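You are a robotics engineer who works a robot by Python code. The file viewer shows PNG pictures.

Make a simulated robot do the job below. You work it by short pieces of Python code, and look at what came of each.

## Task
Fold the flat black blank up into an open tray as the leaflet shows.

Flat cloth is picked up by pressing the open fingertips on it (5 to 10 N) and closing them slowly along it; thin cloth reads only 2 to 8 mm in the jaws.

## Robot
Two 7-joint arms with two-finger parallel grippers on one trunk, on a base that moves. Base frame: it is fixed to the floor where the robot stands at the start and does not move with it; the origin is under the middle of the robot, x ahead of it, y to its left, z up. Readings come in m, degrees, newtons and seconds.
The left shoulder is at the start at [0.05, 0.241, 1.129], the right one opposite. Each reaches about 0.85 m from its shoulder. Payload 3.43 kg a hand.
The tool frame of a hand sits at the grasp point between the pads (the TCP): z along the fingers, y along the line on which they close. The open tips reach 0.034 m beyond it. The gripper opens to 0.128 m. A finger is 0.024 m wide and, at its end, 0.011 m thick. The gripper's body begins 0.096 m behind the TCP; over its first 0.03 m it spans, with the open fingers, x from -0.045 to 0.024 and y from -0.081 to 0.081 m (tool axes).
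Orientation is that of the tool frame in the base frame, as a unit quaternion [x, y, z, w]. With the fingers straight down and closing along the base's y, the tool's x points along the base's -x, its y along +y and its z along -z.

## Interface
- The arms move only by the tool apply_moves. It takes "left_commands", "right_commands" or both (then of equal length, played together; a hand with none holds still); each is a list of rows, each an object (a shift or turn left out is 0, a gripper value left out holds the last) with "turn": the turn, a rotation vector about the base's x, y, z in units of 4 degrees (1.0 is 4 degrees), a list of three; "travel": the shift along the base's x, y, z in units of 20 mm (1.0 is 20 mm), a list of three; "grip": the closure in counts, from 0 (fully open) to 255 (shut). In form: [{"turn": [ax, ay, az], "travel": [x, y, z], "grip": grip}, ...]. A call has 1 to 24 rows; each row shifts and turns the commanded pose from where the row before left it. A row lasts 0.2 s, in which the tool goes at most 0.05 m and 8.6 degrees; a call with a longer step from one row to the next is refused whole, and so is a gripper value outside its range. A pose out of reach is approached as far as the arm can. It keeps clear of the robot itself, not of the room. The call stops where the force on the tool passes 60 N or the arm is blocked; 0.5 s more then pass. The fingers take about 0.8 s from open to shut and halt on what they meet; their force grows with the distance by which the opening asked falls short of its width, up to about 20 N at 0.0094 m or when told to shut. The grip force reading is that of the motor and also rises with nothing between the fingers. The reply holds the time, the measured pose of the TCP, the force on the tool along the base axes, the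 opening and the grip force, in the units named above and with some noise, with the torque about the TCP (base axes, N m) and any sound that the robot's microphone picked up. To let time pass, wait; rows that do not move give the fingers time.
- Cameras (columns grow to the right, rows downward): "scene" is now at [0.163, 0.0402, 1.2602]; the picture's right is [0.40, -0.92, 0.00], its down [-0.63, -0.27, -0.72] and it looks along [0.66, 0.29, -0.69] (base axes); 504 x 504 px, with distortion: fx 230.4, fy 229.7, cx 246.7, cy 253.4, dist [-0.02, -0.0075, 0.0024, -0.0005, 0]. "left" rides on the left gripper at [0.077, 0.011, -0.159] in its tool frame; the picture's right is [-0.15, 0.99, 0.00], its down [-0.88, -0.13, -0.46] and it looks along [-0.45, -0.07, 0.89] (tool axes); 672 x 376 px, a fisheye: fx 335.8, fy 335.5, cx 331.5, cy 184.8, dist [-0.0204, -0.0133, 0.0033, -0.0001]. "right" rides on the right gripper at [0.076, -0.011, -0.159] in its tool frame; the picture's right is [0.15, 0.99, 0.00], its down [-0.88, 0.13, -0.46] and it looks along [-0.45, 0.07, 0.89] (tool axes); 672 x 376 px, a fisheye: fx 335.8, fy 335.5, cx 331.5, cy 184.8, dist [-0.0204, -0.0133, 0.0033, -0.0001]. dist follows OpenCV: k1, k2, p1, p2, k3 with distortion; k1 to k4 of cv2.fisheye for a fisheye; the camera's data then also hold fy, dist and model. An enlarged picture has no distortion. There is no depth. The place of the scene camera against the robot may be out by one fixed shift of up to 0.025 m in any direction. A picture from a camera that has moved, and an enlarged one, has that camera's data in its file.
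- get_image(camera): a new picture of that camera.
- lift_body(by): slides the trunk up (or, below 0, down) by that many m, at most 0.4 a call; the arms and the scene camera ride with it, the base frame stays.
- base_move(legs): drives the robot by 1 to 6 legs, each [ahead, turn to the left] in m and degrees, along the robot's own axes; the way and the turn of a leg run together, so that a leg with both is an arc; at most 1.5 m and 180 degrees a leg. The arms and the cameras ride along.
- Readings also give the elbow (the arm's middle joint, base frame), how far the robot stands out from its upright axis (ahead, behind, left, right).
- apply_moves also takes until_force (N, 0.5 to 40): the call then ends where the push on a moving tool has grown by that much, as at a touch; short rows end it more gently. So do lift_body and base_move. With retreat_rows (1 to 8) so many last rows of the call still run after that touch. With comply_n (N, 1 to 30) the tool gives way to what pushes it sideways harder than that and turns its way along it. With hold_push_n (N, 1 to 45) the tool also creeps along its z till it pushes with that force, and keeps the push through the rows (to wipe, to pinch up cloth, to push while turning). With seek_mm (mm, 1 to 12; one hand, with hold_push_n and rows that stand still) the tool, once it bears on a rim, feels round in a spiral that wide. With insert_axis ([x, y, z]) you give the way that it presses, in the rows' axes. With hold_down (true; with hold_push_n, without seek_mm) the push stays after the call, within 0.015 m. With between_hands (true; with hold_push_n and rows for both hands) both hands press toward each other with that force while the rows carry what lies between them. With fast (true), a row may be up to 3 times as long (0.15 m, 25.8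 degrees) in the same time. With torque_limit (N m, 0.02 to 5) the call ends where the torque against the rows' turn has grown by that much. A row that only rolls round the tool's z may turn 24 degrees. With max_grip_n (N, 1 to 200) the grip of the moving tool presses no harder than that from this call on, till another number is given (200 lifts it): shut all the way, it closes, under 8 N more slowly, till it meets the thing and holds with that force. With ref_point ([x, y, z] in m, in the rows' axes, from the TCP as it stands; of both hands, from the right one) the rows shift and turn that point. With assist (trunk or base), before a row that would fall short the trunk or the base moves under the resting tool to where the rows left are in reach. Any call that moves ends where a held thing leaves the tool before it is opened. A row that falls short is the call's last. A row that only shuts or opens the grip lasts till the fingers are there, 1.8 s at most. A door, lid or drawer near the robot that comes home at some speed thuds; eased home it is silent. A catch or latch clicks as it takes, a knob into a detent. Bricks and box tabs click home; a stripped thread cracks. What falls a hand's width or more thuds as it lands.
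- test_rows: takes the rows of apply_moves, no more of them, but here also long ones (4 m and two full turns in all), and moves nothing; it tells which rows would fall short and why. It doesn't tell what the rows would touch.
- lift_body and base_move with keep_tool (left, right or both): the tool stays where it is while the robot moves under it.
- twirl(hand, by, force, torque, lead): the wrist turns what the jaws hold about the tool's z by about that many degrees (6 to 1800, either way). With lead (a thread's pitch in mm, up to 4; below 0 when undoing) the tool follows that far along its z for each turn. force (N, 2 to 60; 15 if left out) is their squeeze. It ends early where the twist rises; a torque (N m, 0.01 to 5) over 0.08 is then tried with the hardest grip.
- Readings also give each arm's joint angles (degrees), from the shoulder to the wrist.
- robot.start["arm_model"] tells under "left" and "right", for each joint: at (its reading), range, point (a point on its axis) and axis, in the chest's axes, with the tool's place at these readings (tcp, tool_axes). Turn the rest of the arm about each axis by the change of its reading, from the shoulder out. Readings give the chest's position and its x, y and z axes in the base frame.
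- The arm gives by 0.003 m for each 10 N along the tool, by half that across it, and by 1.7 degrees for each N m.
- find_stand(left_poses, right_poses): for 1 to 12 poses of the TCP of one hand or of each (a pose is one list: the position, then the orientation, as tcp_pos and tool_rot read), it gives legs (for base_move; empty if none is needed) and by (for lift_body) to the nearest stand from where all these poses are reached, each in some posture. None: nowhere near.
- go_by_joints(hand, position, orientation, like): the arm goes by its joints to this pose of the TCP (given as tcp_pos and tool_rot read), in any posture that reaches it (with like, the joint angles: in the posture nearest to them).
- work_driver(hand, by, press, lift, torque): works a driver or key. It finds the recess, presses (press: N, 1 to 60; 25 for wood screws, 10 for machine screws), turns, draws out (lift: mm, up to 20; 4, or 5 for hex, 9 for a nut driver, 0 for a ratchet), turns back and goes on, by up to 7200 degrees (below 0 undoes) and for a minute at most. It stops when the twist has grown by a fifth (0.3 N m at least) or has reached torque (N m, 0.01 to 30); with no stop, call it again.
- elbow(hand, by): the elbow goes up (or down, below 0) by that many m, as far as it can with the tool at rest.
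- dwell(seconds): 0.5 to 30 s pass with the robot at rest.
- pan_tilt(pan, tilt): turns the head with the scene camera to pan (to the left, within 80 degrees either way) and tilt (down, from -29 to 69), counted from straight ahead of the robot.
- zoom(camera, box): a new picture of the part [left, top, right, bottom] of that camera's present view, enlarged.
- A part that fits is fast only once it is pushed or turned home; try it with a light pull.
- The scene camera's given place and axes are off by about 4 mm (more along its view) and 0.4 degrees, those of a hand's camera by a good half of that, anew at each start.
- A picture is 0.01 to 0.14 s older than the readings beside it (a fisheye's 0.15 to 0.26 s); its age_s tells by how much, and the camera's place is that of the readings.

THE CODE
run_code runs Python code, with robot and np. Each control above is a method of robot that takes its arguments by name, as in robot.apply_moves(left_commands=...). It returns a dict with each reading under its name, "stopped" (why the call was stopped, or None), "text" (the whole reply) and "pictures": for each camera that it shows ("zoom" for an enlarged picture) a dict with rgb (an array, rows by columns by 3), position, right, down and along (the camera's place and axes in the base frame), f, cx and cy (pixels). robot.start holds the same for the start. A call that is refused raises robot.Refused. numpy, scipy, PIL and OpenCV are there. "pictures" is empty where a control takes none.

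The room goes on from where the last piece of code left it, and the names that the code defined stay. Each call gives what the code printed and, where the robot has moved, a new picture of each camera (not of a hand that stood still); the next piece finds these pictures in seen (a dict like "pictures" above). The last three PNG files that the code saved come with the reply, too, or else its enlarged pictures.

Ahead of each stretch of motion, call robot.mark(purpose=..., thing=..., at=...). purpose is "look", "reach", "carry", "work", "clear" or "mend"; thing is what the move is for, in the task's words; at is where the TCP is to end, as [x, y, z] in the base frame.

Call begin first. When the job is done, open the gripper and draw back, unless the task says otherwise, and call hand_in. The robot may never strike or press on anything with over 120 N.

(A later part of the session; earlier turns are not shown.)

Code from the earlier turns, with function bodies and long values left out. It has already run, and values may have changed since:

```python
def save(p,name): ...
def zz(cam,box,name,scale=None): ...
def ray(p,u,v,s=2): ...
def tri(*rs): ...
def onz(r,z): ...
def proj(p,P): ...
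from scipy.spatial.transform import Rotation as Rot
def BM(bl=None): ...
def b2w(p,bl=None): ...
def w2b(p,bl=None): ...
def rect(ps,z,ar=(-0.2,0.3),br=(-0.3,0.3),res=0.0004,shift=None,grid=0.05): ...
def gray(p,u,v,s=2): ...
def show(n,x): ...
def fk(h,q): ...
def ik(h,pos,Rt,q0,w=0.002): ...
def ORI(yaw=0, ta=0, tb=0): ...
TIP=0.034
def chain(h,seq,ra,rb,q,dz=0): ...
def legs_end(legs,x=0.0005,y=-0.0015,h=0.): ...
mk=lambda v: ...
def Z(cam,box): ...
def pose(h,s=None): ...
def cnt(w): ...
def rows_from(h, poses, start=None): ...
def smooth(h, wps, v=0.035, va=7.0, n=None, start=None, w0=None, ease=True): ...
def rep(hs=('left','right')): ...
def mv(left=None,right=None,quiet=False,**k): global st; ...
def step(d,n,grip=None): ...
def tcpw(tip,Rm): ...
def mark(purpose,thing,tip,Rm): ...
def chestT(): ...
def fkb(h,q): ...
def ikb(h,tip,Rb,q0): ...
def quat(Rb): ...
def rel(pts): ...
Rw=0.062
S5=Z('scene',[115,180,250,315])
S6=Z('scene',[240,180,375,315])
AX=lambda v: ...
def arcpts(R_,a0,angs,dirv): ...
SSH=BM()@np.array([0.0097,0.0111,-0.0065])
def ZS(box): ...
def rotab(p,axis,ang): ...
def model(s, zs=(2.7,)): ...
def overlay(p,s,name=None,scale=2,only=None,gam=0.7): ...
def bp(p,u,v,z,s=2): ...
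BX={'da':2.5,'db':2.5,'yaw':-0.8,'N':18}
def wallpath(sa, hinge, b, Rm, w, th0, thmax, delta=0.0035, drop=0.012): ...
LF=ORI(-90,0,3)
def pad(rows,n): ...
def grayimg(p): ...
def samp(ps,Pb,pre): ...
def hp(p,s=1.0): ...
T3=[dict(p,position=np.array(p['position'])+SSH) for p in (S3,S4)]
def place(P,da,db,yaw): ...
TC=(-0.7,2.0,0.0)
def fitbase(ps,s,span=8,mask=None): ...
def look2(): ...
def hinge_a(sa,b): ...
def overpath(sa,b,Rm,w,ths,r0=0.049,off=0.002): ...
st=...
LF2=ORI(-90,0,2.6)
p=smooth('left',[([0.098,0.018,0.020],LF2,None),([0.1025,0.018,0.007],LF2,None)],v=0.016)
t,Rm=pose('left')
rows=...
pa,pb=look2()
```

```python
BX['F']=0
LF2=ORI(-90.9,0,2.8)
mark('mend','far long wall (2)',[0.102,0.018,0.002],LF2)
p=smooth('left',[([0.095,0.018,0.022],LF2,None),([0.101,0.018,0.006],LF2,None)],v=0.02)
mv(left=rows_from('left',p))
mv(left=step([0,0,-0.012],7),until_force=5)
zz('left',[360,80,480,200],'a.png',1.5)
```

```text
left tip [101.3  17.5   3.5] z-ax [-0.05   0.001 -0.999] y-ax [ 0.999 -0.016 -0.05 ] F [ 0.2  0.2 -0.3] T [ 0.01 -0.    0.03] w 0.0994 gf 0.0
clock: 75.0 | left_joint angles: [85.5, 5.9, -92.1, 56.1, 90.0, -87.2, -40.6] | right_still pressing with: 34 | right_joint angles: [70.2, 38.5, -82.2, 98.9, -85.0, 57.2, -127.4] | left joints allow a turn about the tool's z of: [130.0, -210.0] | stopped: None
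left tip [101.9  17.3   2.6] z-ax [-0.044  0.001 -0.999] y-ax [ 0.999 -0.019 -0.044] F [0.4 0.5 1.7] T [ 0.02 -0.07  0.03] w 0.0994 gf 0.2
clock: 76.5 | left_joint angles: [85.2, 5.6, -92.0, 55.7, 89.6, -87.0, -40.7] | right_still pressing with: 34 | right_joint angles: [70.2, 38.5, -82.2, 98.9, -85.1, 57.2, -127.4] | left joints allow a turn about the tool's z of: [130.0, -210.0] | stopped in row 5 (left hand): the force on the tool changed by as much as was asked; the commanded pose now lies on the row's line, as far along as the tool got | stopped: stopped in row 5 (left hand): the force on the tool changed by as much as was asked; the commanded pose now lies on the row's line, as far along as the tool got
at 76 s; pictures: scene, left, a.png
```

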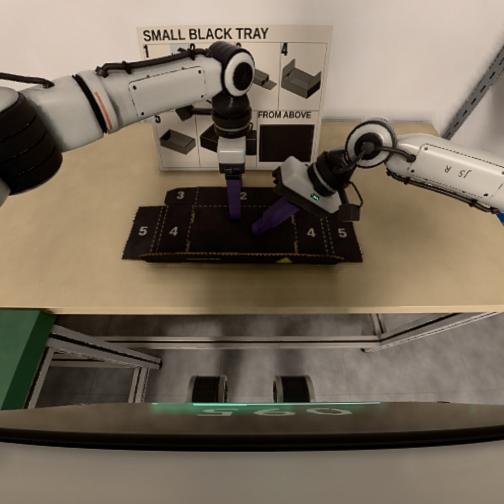

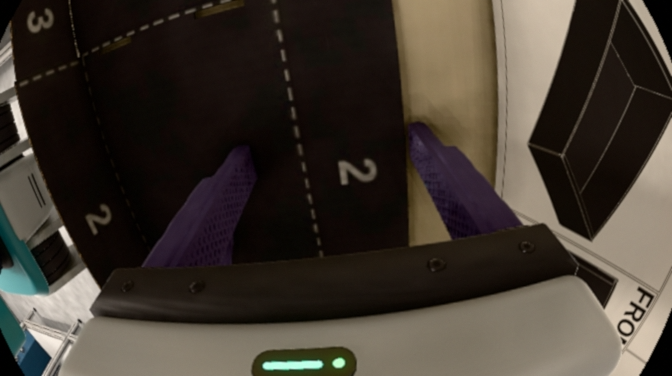

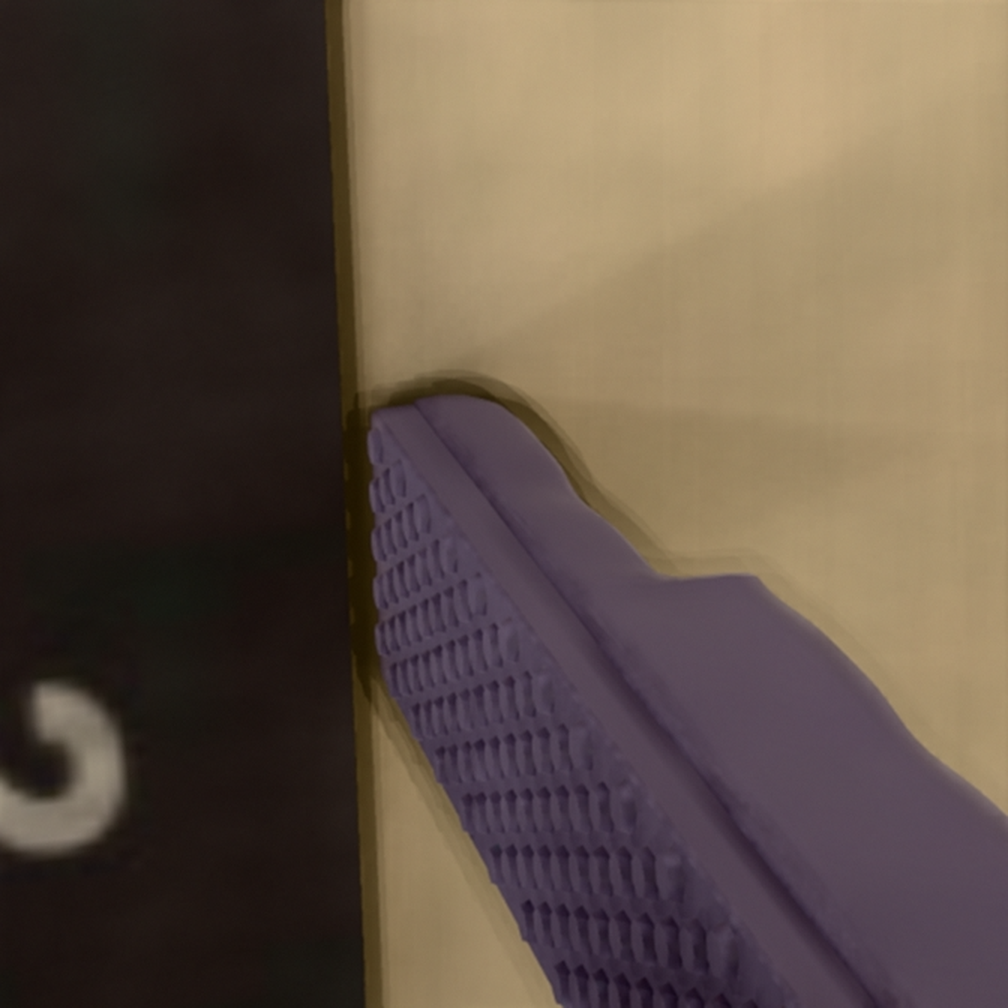

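```python
mark('work','far long wall (2)',[0.075,0.018,0.048],LF2)
mv(left=rel([[-0.002,0,-0.0015],[-0.004,0,-0.003]])+step([0,0,0],3),hold_push_n=13,insert_axis=AX([-1,0,0]))
pts=[np.array(x)+[-0.0005,0,0.003] for x in arcpts(0.0565,0,[7,19,32,44,53],[-1,0,0])]
mv(left=rel(pts))
zz('left',[360,80,480,200],'a.png',1.5)
BX['F']=50
pa,pb=look2();print(fitbase([pa,pb],BX),BX);overlay(pa,BX,'b.png')
```

```text
left tip [98.1 17.2  0.3] z-ax [-0.023 -0.006 -1.   ] y-ax [ 1.    -0.019 -0.023] F [13.1 -1.3  1.9] T [-0.05 -0.4  -0.03] w 0.1028 gf 5.9
clock: 77.6 | left_mean force: [13.17, -0.09, 1.99] | left_joint angles: [85.0, 7.6, -92.0, 60.3, 88.5, -85.9, -38.2] | right_mean force: [-4.94, -7.11, 34.34] | right_still pressing with: 34 | right_joint angles: [70.2, 38.5, -82.2, 98.9, -85.0, 57.2, -127.4] | left joints allow a turn about the tool's z of: [130.0, -210.0] | stopped: None
left tip [67.8 16.  46.7] z-ax [-0.049 -0.003 -0.999] y-ax [ 0.999 -0.019 -0.049] F [-0.8 -0.4 -0.8] T [ 0.01  0.03 -0.04] w 0.0998 gf 0.1
clock: 79.1 | left_joint angles: [88.5, 11.1, -89.1, 69.7, 91.0, -91.4, -32.3] | right_still pressing with: 34 | right_joint angles: [70.2, 38.5, -82.2, 98.9, -85.0, 57.2, -127.6] | left joints allow a turn about the tool's z of: [140.0, -200.0] | stopped: None
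0.47747582200721517 {'da': np.float64(8.3), 'db': np.float64(4.5), 'yaw': np.float64(-0.62), 'N': 78, 'F': 50}
at 79 s; pictures: scene, left, a.png, b.png
```

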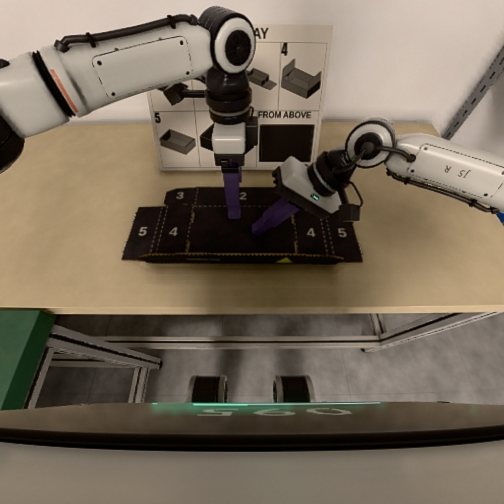

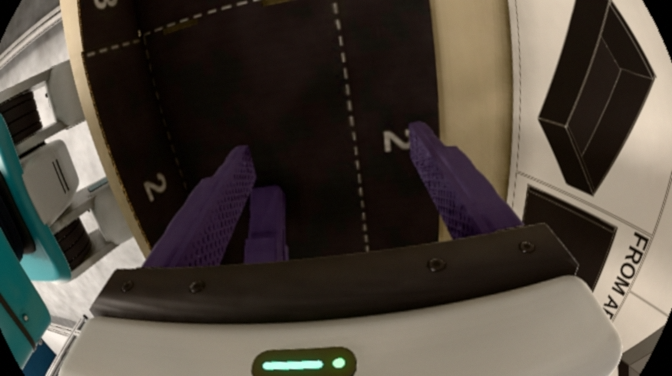

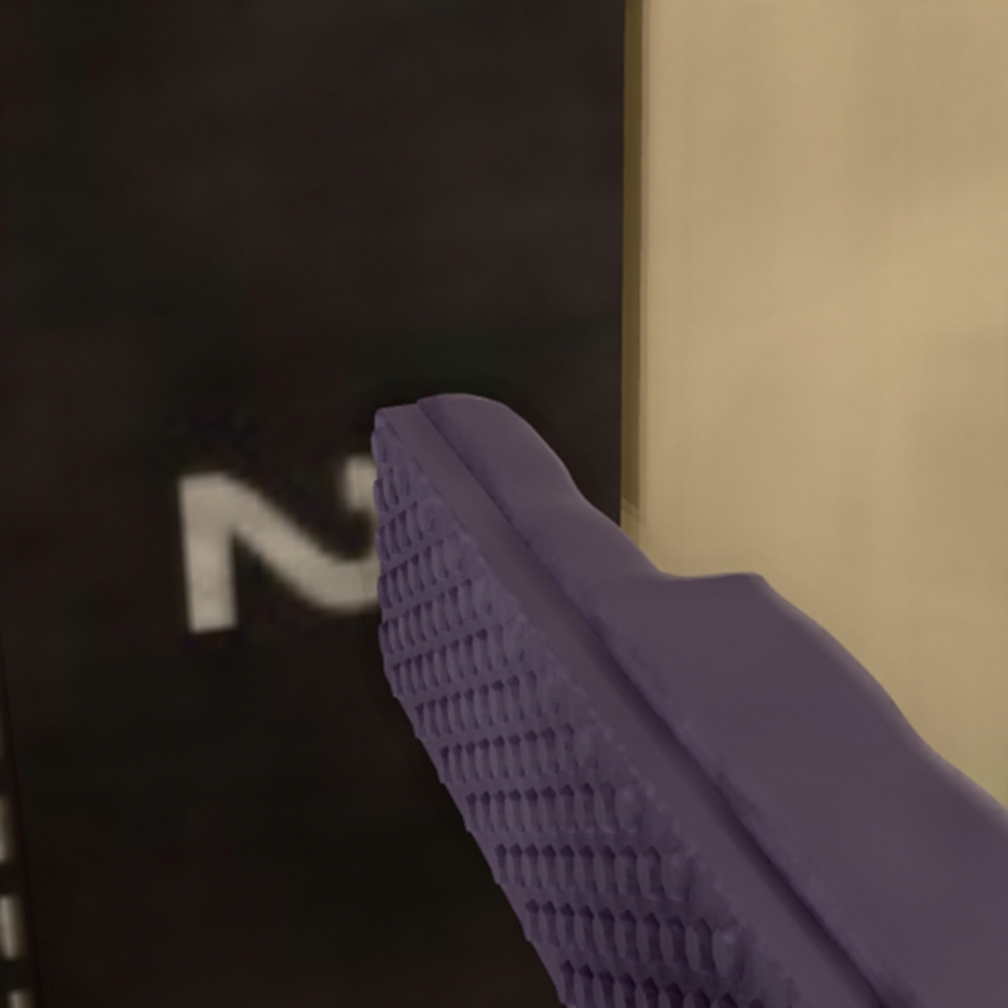

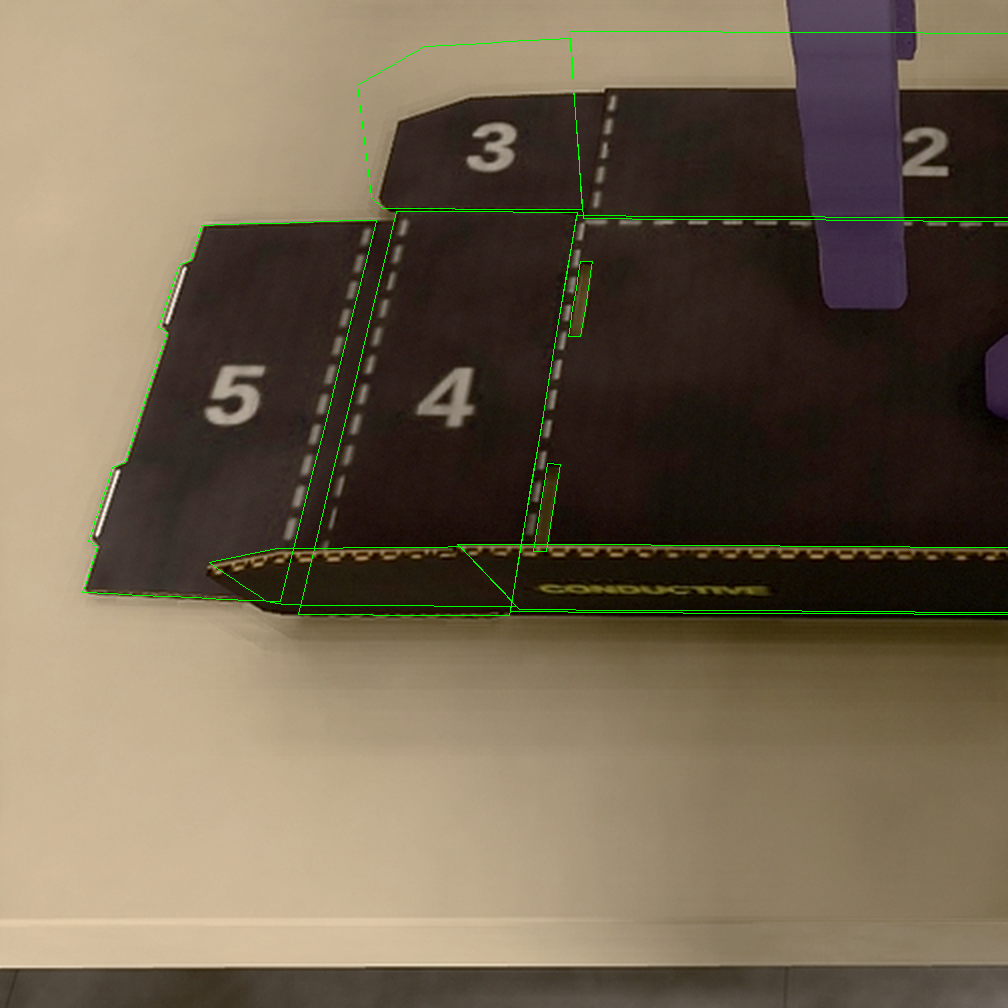

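```python
BX['F']=0
LF3=ORI(-90.6,0,3.7)
ef=hinge_a(1,0.018)+0.0625+0.0005
mark('mend','far long wall (2)',[ef+0.003-0.025,0.018,0.002],LF3)
p=smooth('left',[([ef-0.030,0.018,0.022],LF3,0.05),([ef+0.0035-0.025,0.018,0.007],LF3,0.05)],v=0.02)
mv(left=rows_from('left',p))
mv(left=step([0,0,-0.013],8),until_force=5)
zz('left',[310,80,430,200],'a.png',1.5)
```

```text
left tip [129.   20.3   8.5] z-ax [-0.066 -0.002 -0.998] y-ax [ 0.998 -0.012 -0.066] F [-0.1  0.5  0.7] T [-0.02 -0.04 -0.02] w 0.0504 gf 0.1
clock: 80.6 | left_joint angles: [84.8, -0.5, -89.3, 40.4, 88.8, -89.3, -49.7] | right_still pressing with: 34 | right_joint angles: [70.2, 38.5, -82.2, 98.9, -85.0, 57.2, -127.5] | left joints allow a turn about the tool's z of: [120.0, -220.0] | stopped: None
left tip [130.6  19.5   2.1] z-ax [-0.064 -0.    -0.998] y-ax [ 0.998 -0.013 -0.064] F [-1.5 -0.8  1.6] T [0.03 0.01 0.03] w 0.0504 gf 0.0
clock: 82.4 | left_joint angles: [84.2, -0.6, -89.3, 40.1, 88.3, -88.8, -49.8] | right_still pressing with: 34 | right_joint angles: [70.1, 38.5, -82.2, 98.9, -85.0, 57.2, -127.5] | left joints allow a turn about the tool's z of: [120.0, -220.0] | stopped in row 6 (left hand): the force on the tool changed by as much as was asked; the commanded pose now lies on the row's line, as far along as the tool got | stopped: stopped in row 6 (left hand): the force on the tool changed by as much as was asked; the commanded pose now lies on the row's line, as far along as the tool got
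at 82 s; pictures: scene, left, a.png
```

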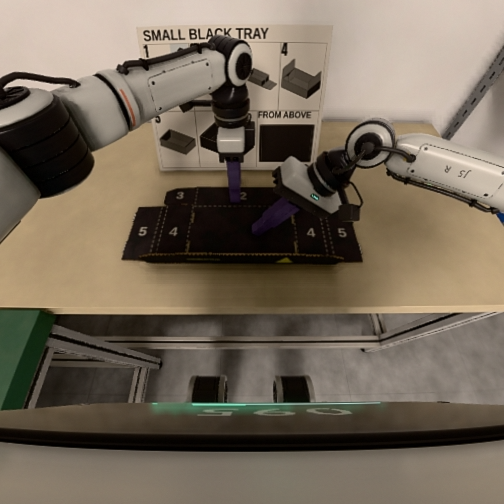

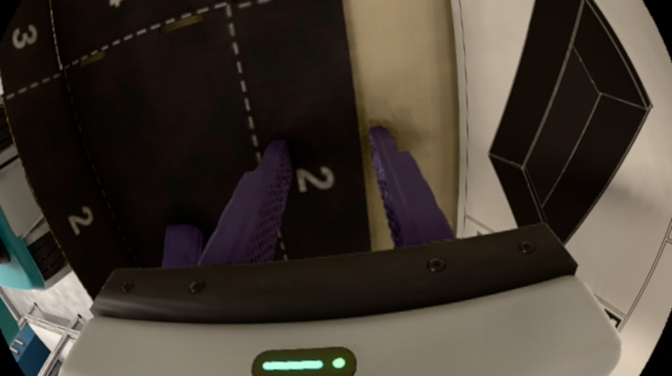

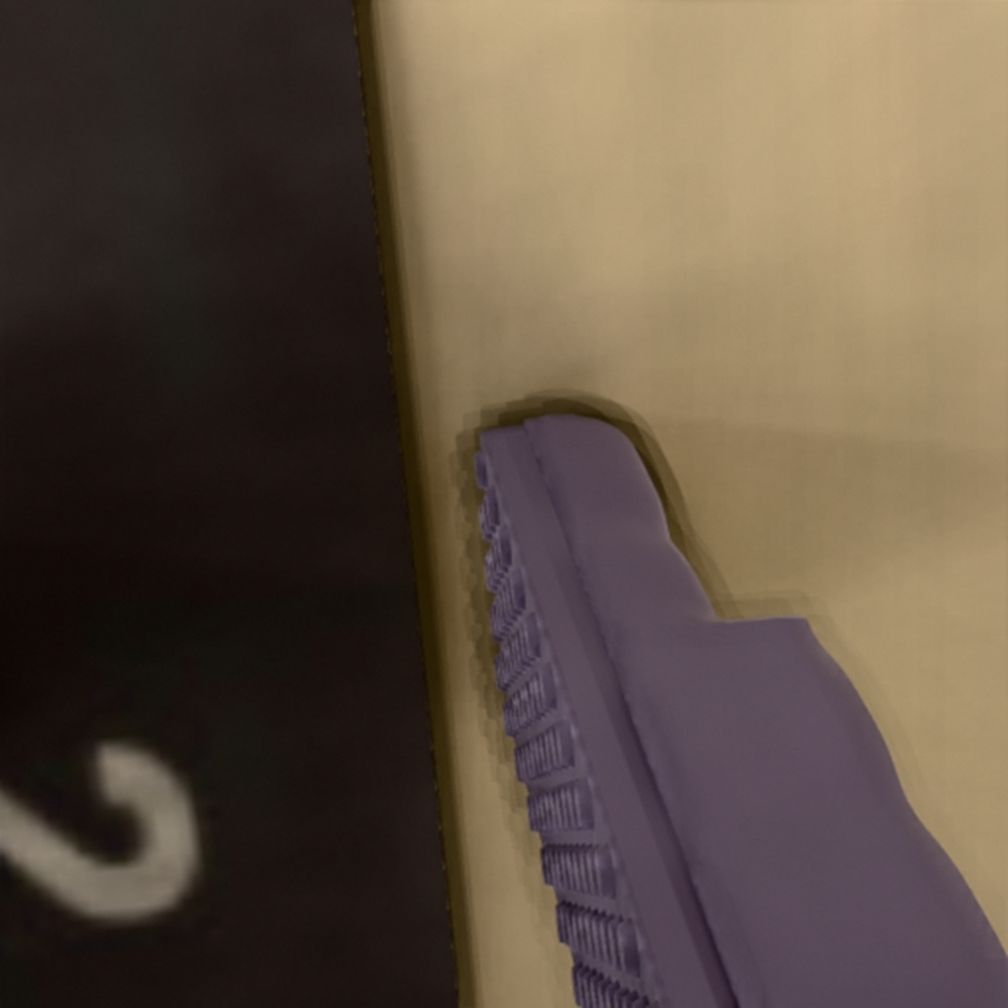

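```python
def rigid(tcp0,H,axis,angs):
    # rows that turn the commanded TCP about the line (H,axis); blank frame
    axis=np.array(axis,float);rows=[];prev=angs[0]
    f=lambda t:H+Rot.from_rotvec(axis*np.radians(t)).apply(tcp0-H)
    for t in angs[1:]:
        rows.append({'travel':(BM()@(f(t)-f(prev))/0.02).tolist(),'turn':(BM()@axis*(t-prev)/4).tolist()});prev=t
    return rows
mark('work','far long wall (2)',[0.118,0.018,0.024],ORI(-90.6,0,-30))
mv(left=rel([[-0.0025,0,-0.001],[-0.005,0,-0.002]])+step([0,0,0],3),hold_push_n=12,insert_axis=AX([-1,0,0]))
t,Rm=pose('left');Fb=BM().T@np.array(st['left_ft_force'])
tcp0=t-Rm[:,2]*TIP-Fb*0.0005
H=np.array([hinge_a(1,0.018),0.018,0.0013])
def wallinfo():
    t,Rm=pose('left');c=t+Rm[:,1]*st['left_grip_width']/2;d=c-H;th=np.arctan2(d[2],d[0]);F=-BM().T@np.array(st['left_ft_force'])
    print('corner angle %.1f radius %.1f Fr %.1f Ft %.1f tilt %.1f'%(np.degrees(th),1000*np.hypot(d[0],d[2]),-(F[0]*np.cos(th)+F[2]*np.sin(th)),-F[0]*np.sin(th)+F[2]*np.cos(th),np.degrees(np.arcsin(Rm[0,2]))),st['stopped'])
    return np.linalg.norm(F)
wallinfo()
for angs in ([0,3,7,11],[11,15,19],[19,23,27],[27,32,37]):
    mv(left=rigid(tcp0,H,[0,-1,0],angs),quiet=True)
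    if wallinfo()<2.5:break
rep(['left'])
zz('left',[310,80,430,200],'a.png',1.5)
BX['F']=35
pa,pb=look2();overlay(pa,BX,'b.png')
```

```text
left tip [121.4  19.6   1.1] z-ax [-0.044  0.003 -0.999] y-ax [ 0.999 -0.01  -0.044] F [10.9 -0.6  2.7] T [-0.05 -0.42 -0.06] w 0.0535 gf 5.5
clock: 83.7 | left_mean force: [12.09, 1.19, 2.3] | left_joint angles: [84.0, 2.3, -89.4, 47.2, 87.2, -88.2, -45.5] | right_mean force: [-5.39, -6.64, 34.23] | right_still pressing with: 34 | right_joint angles: [70.2, 38.5, -82.2, 98.9, -85.0, 57.2, -127.4] | left joints allow a turn about the tool's z of: [120.0, -220.0] | stopped: None
corner angle -1.3 radius 61.2 Fr 10.8 Ft -2.9 tilt -2.5 None
corner angle 9.2 radius 62.6 Fr 10.8 Ft -2.5 tilt 8.0 None
corner angle 16.3 radius 56.5 Fr 4.3 Ft -2.7 tilt 15.7 None
corner angle 25.0 radius 56.8 Fr 4.5 Ft -4.2 tilt 23.5 None
corner angle 36.7 radius 57.3 Fr 4.9 Ft -7.2 tilt 33.8 None
left tip [112.3  19.5  21.7] z-ax [ 0.556  0.002 -0.831] y-ax [ 0.831 -0.007  0.556] F [-0.3  0.5  8.7] T [0.06 0.02 0.03] w 0.0495 gf 0.1
clock: 87.3 | left_joint angles: [85.7, 19.2, -99.6, 99.4, 49.9, -76.7, -2.1] | right_still pressing with: 34 | right_joint angles: [69.9, 38.4, -82.3, 98.7, -85.2, 56.9, -127.6] | left joints allow a turn about the tool's z of: [190.0, -240.0] | stopped: None
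at 87 s; pictures: scene, left, a.png, b.png
```

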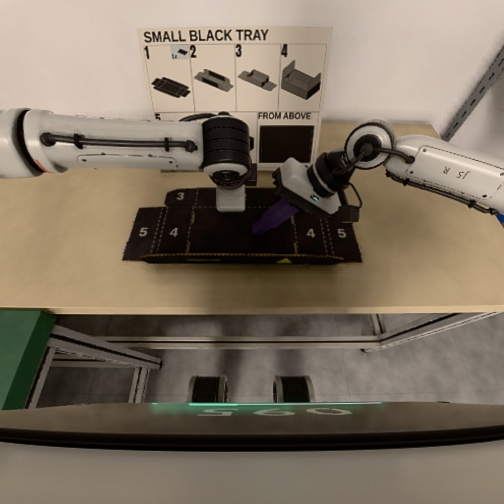

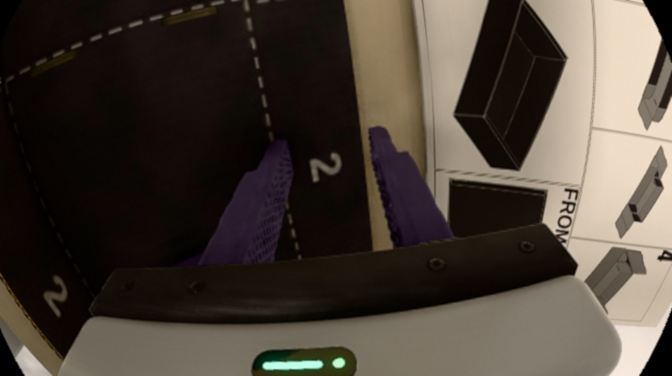

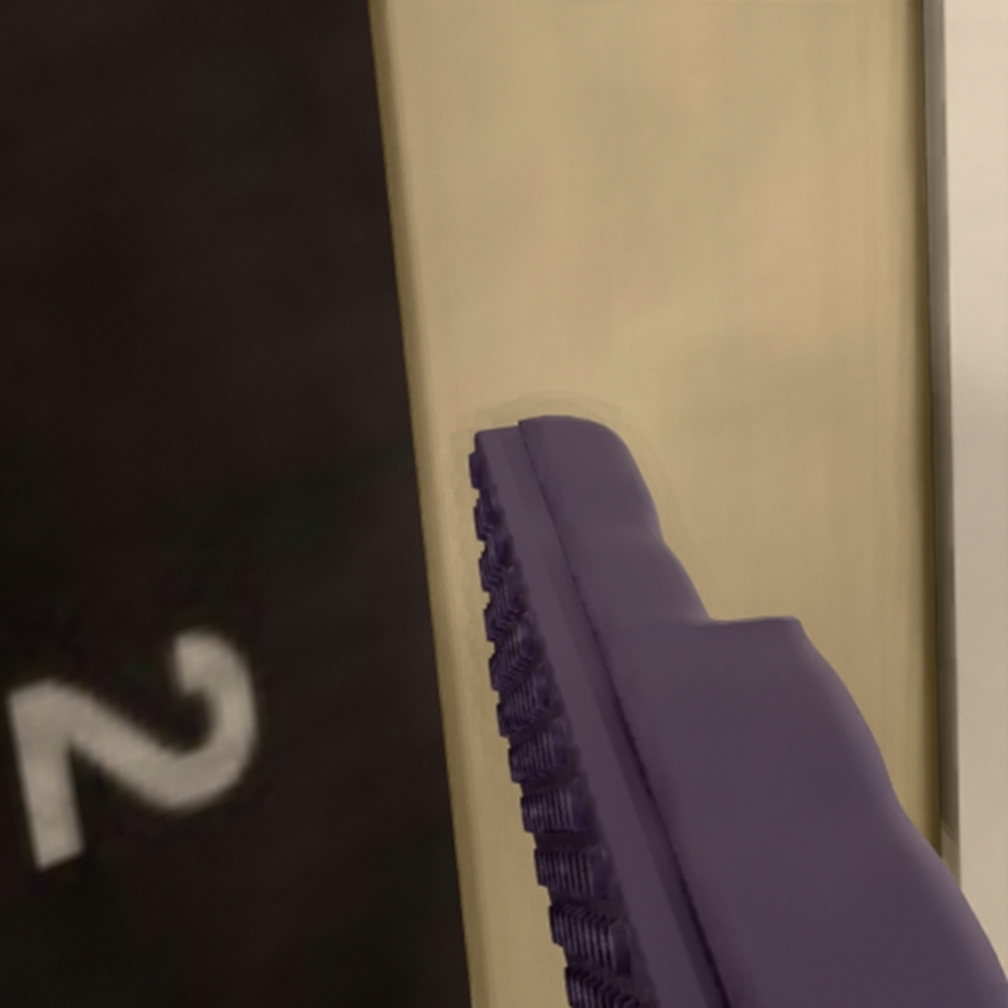

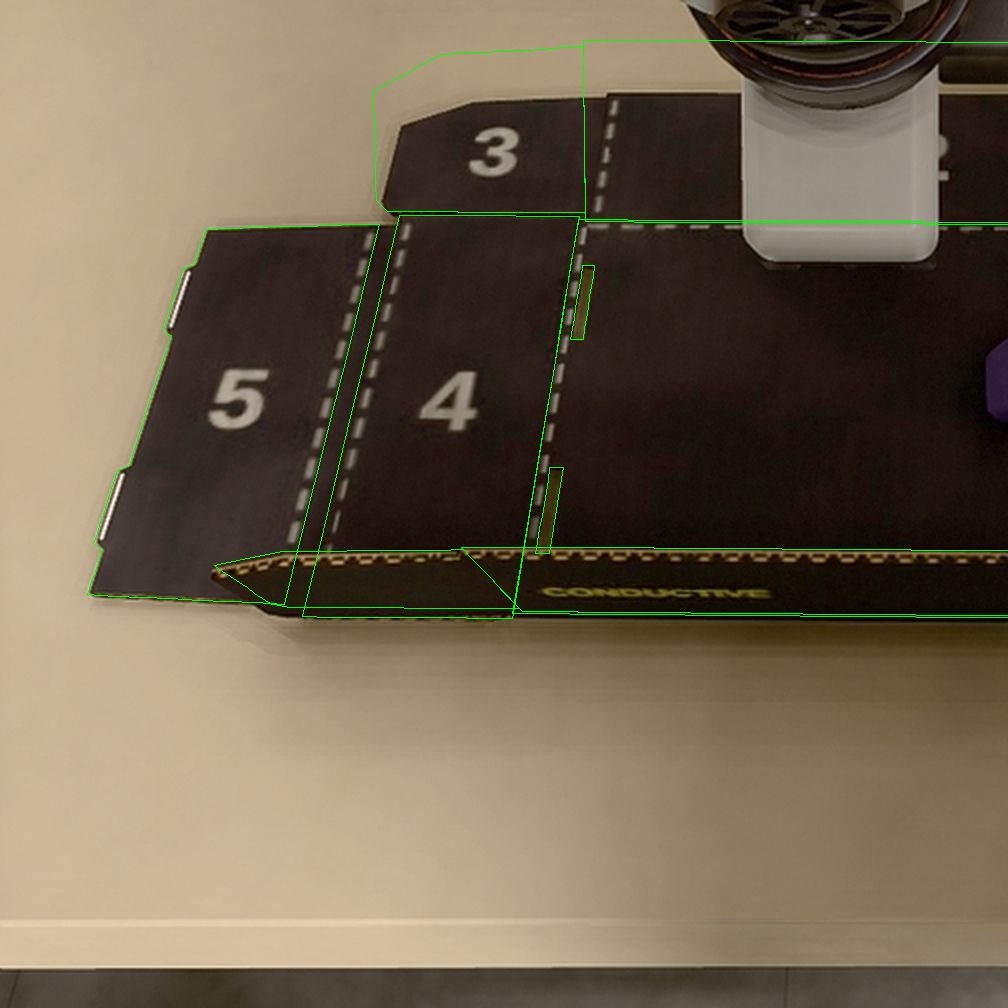

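```python
def wallfit(ps,s,sa,brange):
    a_,b_=np.meshgrid(np.arange(84,146,0.5),np.arange(brange[0],brange[1],0.5),indexing='ij')
    P=np.c_[sa*a_.ravel(),b_.ravel(),np.full(a_.size,2.7)]/1000
    V=samp(T3,place(P,*TC),[hp(p) for p in T3]);V-=V.mean();pre=[hp(p) for p in ps];out=[]
    angs=np.arange(-2,4.01,0.25)
    for t in angs:
        T=rotab([sa*0.0785,0,0.00135],[0,-sa,0],t);Q=P@T[:3,:3].T+T[:3,3]
        out.append(samp(ps,place(Q,s['da'],s['db'],s['yaw']),pre)@V/(V@V))
    i=int(np.argmax(out));return angs[i],round(out[i],2)
P56=[dict(p,position=np.array(p['position'])+SSH) for p in (S5,S6)]
s={'da':1.5,'db':3,'yaw':-0.5};print(fitbase(P56,s,4),s)
print('near after 1st try',wallfit(P56,s,-1,(-200,0)),wallfit(P56,s,-1,(90,200)))
print(fitbase([pa,pb],BX,4),BX)
print('far now',wallfit([pa,pb],BX,1,(70,200)))
```

```text
0.5728547328397738 {'da': np.float64(0.8), 'db': np.float64(2.6), 'yaw': np.float64(-0.5)}
near after 1st try (np.float64(1.25), np.float64(0.95)) (np.float64(1.25), np.float64(1.01))
0.43536879590820826 {'da': np.float64(8.2), 'db': np.float64(4.5), 'yaw': np.float64(-0.61), 'N': 78, 'F': 35}
far now (np.float64(0.25), np.float64(1.06))
at 87 s; pictures: none, as the robot has not moved
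```

```python
def cmdpose(h,k=0.0005):
    t,Rm=pose(h);F=BM().T@np.array(st[h+'_ft_force'])
    return (t-F*k if np.linalg.norm(F)>2 else t),Rm
BX['F']=0
LF3=ORI(-90.6,0,3.0);WF=0.086
ef=hinge_a(1,0.018)+0.0625+0.0005
mark('mend','far long wall (2)',[ef+0.002-WF/2,0.018,0.002],LF3)
s0=cmdpose('left')
p=smooth('left',[([0.111,0.018,0.032],ORI(-90.6,0,-27),0.06),([ef+0.001-WF/2,0.018,0.020],ORI(-90.6,0,-3),WF),([ef+0.002-WF/2,0.018,0.007],LF3,WF)],v=0.02,start=s0)
mv(left=rows_from('left',p,start=s0))
mv(left=step([0,0,-0.013],8),until_force=4)
mv(left=step([0,0,0],4),hold_push_n=4.5,insert_axis=AX([-1,0,0]))
zz('left',[340,80,460,200],'a.png',1.5)
```

```text
left tip [108.9  18.8   5.9] z-ax [-0.061 -0.001 -0.998] y-ax [ 0.998 -0.016 -0.061] F [0.6 0.3 0.5] T [ 0.    0.02 -0.06] w 0.0863 gf 0.1
clock: 89.3 | left_joint angles: [83.8, 4.3, -88.6, 51.8, 87.5, -89.4, -43.3] | right_still pressing with: 34 | right_joint angles: [69.9, 38.4, -82.3, 98.8, -85.2, 57.0, -127.6] | left joints allow a turn about the tool's z of: [120.0, -210.0] | stopped: None
left tip [109.3  18.    2.8] z-ax [-0.058 -0.001 -0.998] y-ax [ 0.998 -0.019 -0.058] F [ 0.6 -0.1  1.6] T [-0.01 -0.11  0.  ] w 0.0863 gf 0.1
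clock: 91.0 | left_joint angles: [83.4, 4.1, -88.6, 51.7, 86.9, -88.9, -43.3] | right_still pressing with: 34 | right_joint angles: [69.9, 38.4, -82.3, 98.8, -85.2, 57.0, -127.6] | left joints allow a turn about the tool's z of: [120.0, -210.0] | stopped in row 6 (left hand): the force on the tool changed by as much as was asked; the commanded pose now lies on the row's line, as far along as the tool got | stopped: stopped in row 6 (left hand): the force on the tool changed by as much as was asked; the commanded pose now lies on the row's line, as far along as the tool got
left tip [105.5  18.2   0.9] z-ax [-0.054  0.    -0.999] y-ax [ 0.998 -0.016 -0.054] F [ 3.3 -1.1 -0.4] T [-0.01 -0.14  0.02] w 0.0873 gf 2.0
clock: 92.0 | left_mean force: [1.43, 0.1, 0.68] | left_joint angles: [83.3, 5.0, -88.6, 53.6, 86.6, -88.8, -42.1] | right_mean force: [-4.11, -6.19, 33.7] | right_still pressing with: 34 | right_joint angles: [69.9, 38.4, -82.3, 98.8, -85.1, 57.0, -127.5] | left joints allow a turn about the tool's z of: [130.0, -210.0] | stopped: None
at 92 s; pictures: scene, left, a.png
```

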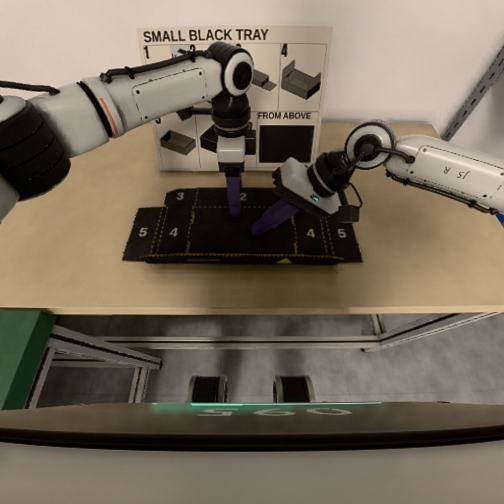

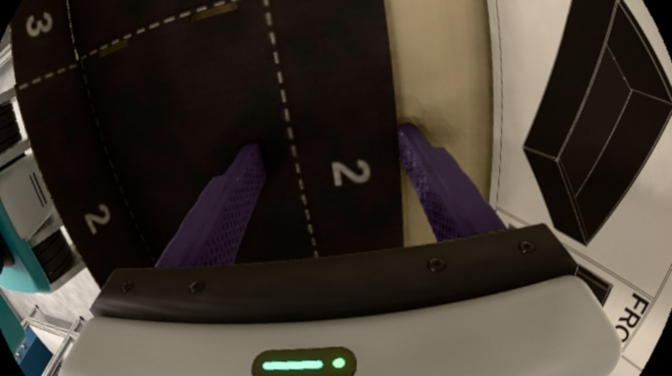

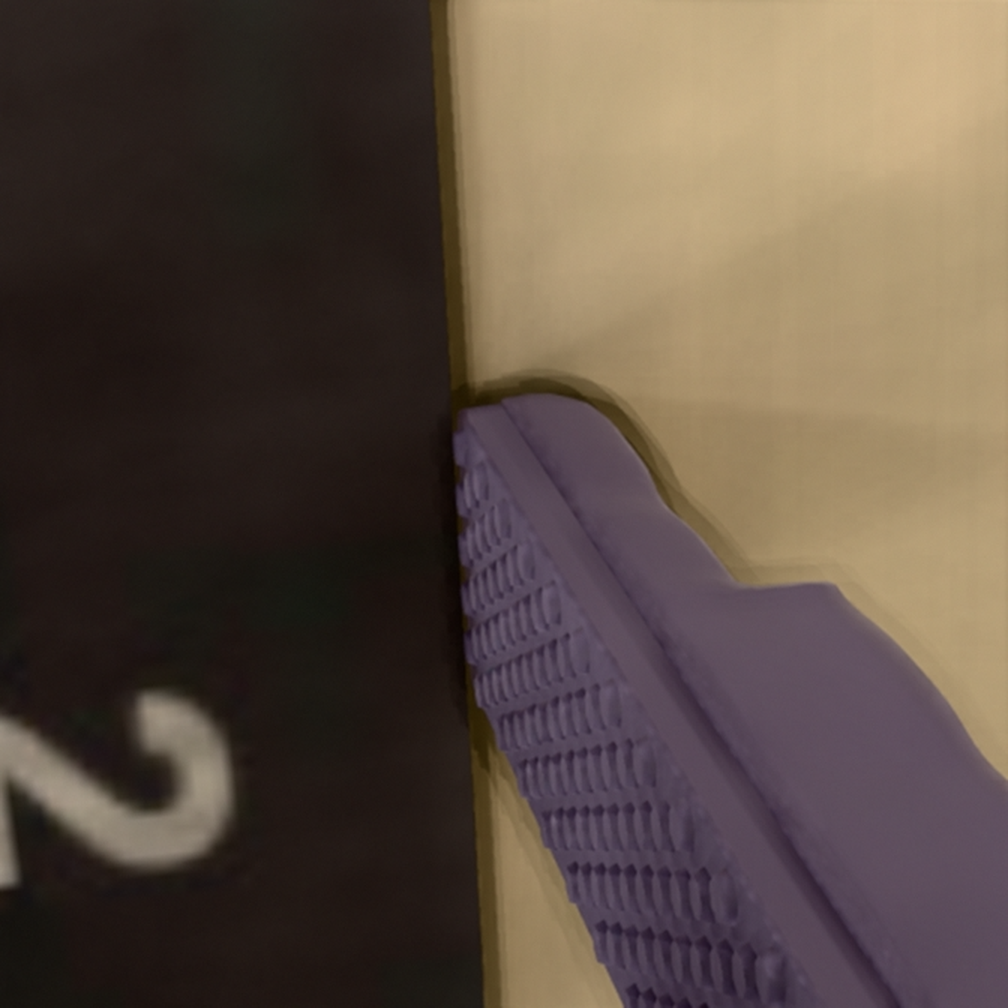

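```python
def fang():
    pa=ZS([150,170,240,260]);pb=ZS([110,175,255,320]);pc=ZS([235,175,380,320]);fitbase([pb,pc],BX,2)
    return wallfit([pb,pa],BX,1,(70,200))
print(fang())
mv(left=rel([[-0.0006,0,0.002],[-0.0008,0,0.0045],[-0.001,0,0.007]]));wallinfo();print(fang())
mv(left=rel([[0.0015,0,-0.001],[0.0035,0,-0.002],[0.0055,0,-0.003]]));print(fang(),BX)
zz('left',[340,80,460,200],'a.png',1.5)
```

```text
(np.float64(0.0), np.float64(0.81))
left tip [102.9  19.1   8.7] z-ax [-0.058 -0.001 -0.998] y-ax [ 0.998 -0.019 -0.058] F [0.1 1.4 0.6] T [ 0.03 -0.01 -0.04] w 0.0861 gf 0.1
clock: 93.0 | left_joint angles: [83.8, 5.3, -88.1, 54.4, 87.1, -89.8, -41.8] | right_still pressing with: 34 | right_joint angles: [69.9, 38.4, -82.3, 98.8, -85.2, 57.0, -127.6] | left joints allow a turn about the tool's z of: [130.0, -210.0] | stopped: None
corner angle 4.7 radius 59.1 Fr 0.1 Ft -0.6 tilt -3.3 None
(np.float64(1.0), np.float64(0.78))
left tip [108.4  18.8   6.4] z-ax [-0.061 -0.001 -0.998] y-ax [ 0.998 -0.016 -0.061] F [0.7 0.5 0.7] T [-0.02 -0.01 -0.01] w 0.0861 gf 0.1
clock: 93.8 | left_joint angles: [83.6, 4.1, -88.1, 51.5, 86.9, -89.5, -43.5] | right_still pressing with: 34 | right_joint angles: [69.9, 38.4, -82.3, 98.8, -85.1, 57.0, -127.6] | left joints allow a turn about the tool's z of: [120.0, -210.0] | stopped: None
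(np.float64(1.25), np.float64(0.79)) {'da': np.float64(8.2), 'db': np.float64(4.5), 'yaw': np.float64(-0.62), 'N': 78, 'F': 0}
at 94 s; pictures: scene, left, a.png
```

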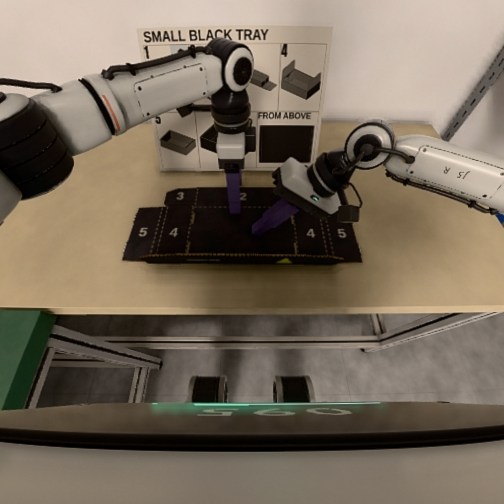

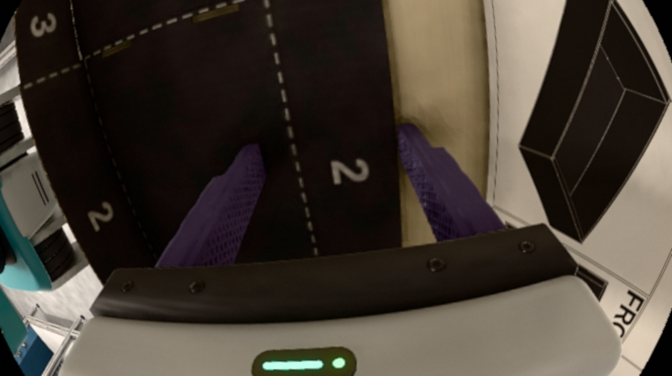

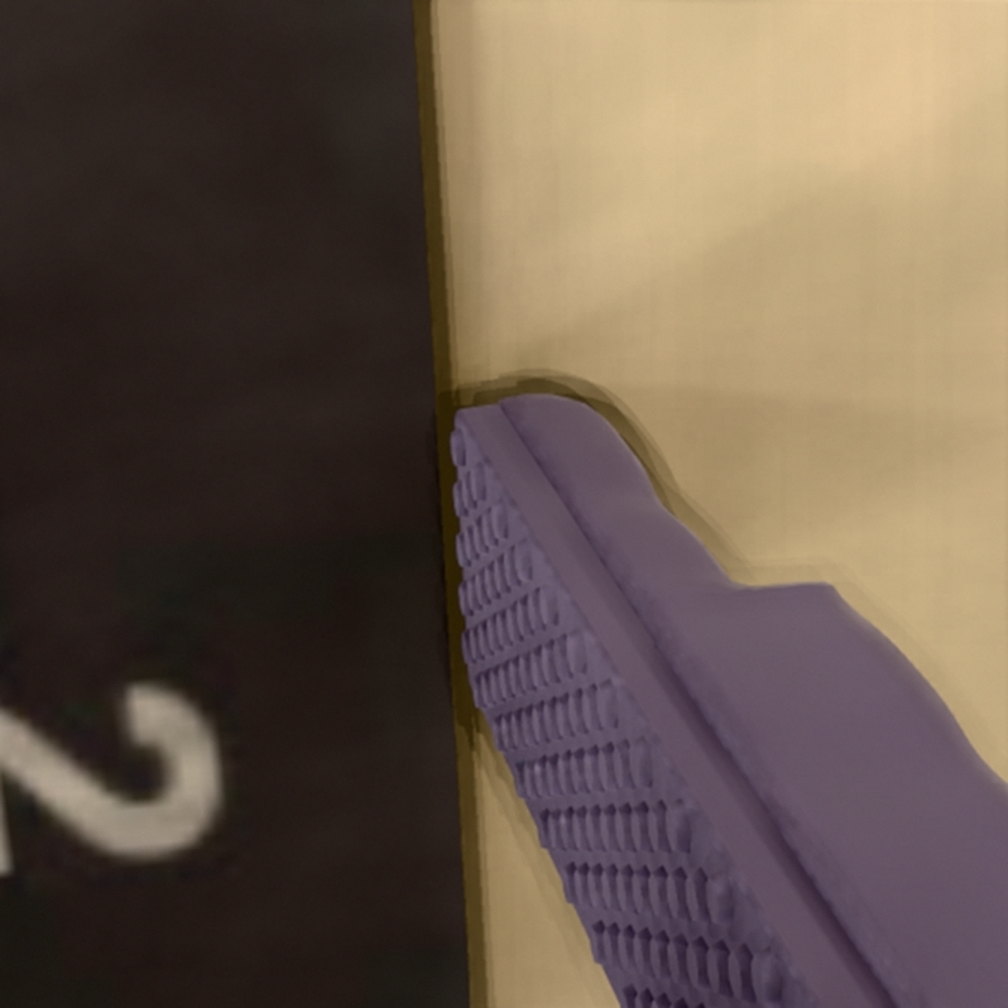

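```python
mark('work','far long wall (2)',[0.080,0.018,0.043],LF3)
mv(left=rel([[0.001,0,-0.0015]])+step([0,0,-0.009],6),until_force=4)
mv(left=rel([[-0.001,0,-0.0005]])+step([0,0,0],4),hold_push_n=12,insert_axis=AX([-1,0,0]))
print(fang())
pts=[np.array(x)+[0,0,0.001] for x in arcpts(0.0625,0,[3,7,12,18,24,30],[-1,0,0])]
pts+=[[-0.0125,0,0.0365],[-0.018,0,0.040],[-0.024,0,0.042]]
mv(left=rel(pts));wallinfo()
zz('left',[340,80,460,200],'a.png',1.5)
BX['F']=52
pa,pb=look2();overlay(pa,BX,'b.png')
```

```text
left tip [110.7  18.6   2.2] z-ax [-0.057  0.    -0.998] y-ax [ 0.998 -0.016 -0.057] F [-0.7  0.1  1.1] T [ 0.01 -0.06  0.03] w 0.0861 gf 0.1
clock: 95.4 | left_joint angles: [83.2, 3.9, -88.1, 51.0, 86.5, -89.2, -43.7] | right_still pressing with: 34 | right_joint angles: [69.9, 38.4, -82.3, 98.8, -85.2, 57.0, -127.6] | left joints allow a turn about the tool's z of: [120.0, -210.0] | stopped in row 5 (left hand): the force on the tool changed by as much as was asked; the commanded pose now lies on the row's line, as far along as the tool got | stopped: stopped in row 5 (left hand): the force on the tool changed by as much as was asked; the commanded pose now lies on the row's line, as far along as the tool got
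left tip [104.6  18.2   3.1] z-ax [-0.042 -0.005 -0.999] y-ax [ 0.999 -0.018 -0.042] F [10.6 -3.2 -1.1] T [-0.03 -0.37 -0.12] w 0.0891 gf 5.9
clock: 96.5 | left_mean force: [9.54, -0.69, -0.92] | left_joint angles: [83.1, 6.0, -88.0, 56.0, 85.7, -88.6, -40.9] | right_mean force: [-4.72, -6.32, 33.85] | right_still pressing with: 34 | right_joint angles: [69.9, 38.5, -82.2, 98.9, -85.1, 56.9, -127.6] | left joints allow a turn about the tool's z of: [130.0, -210.0] | stopped: None
(np.float64(1.5), np.float64(0.78))
left tip [81.3 19.1 49. ] z-ax [-0.024  0.001 -1.   ] y-ax [ 1.    -0.01  -0.024] F [12.3 -1.   7.8] T [-0.01 -0.72 -0.03] w 0.0893 gf 6.5
clock: 98.7 | left_joint angles: [86.4, 10.1, -85.5, 67.0, 86.5, -93.0, -33.7] | right_still pressing with: 34 | right_joint angles: [69.9, 38.5, -82.2, 98.8, -85.1, 56.9, -127.8] | left joints allow a turn about the tool's z of: [130.0, -200.0] | stopped: None
corner angle 50.1 radius 60.8 Fr 13.9 Ft 4.5 tilt -1.4 None
at 99 s; pictures: scene, left, a.png, b.png
```

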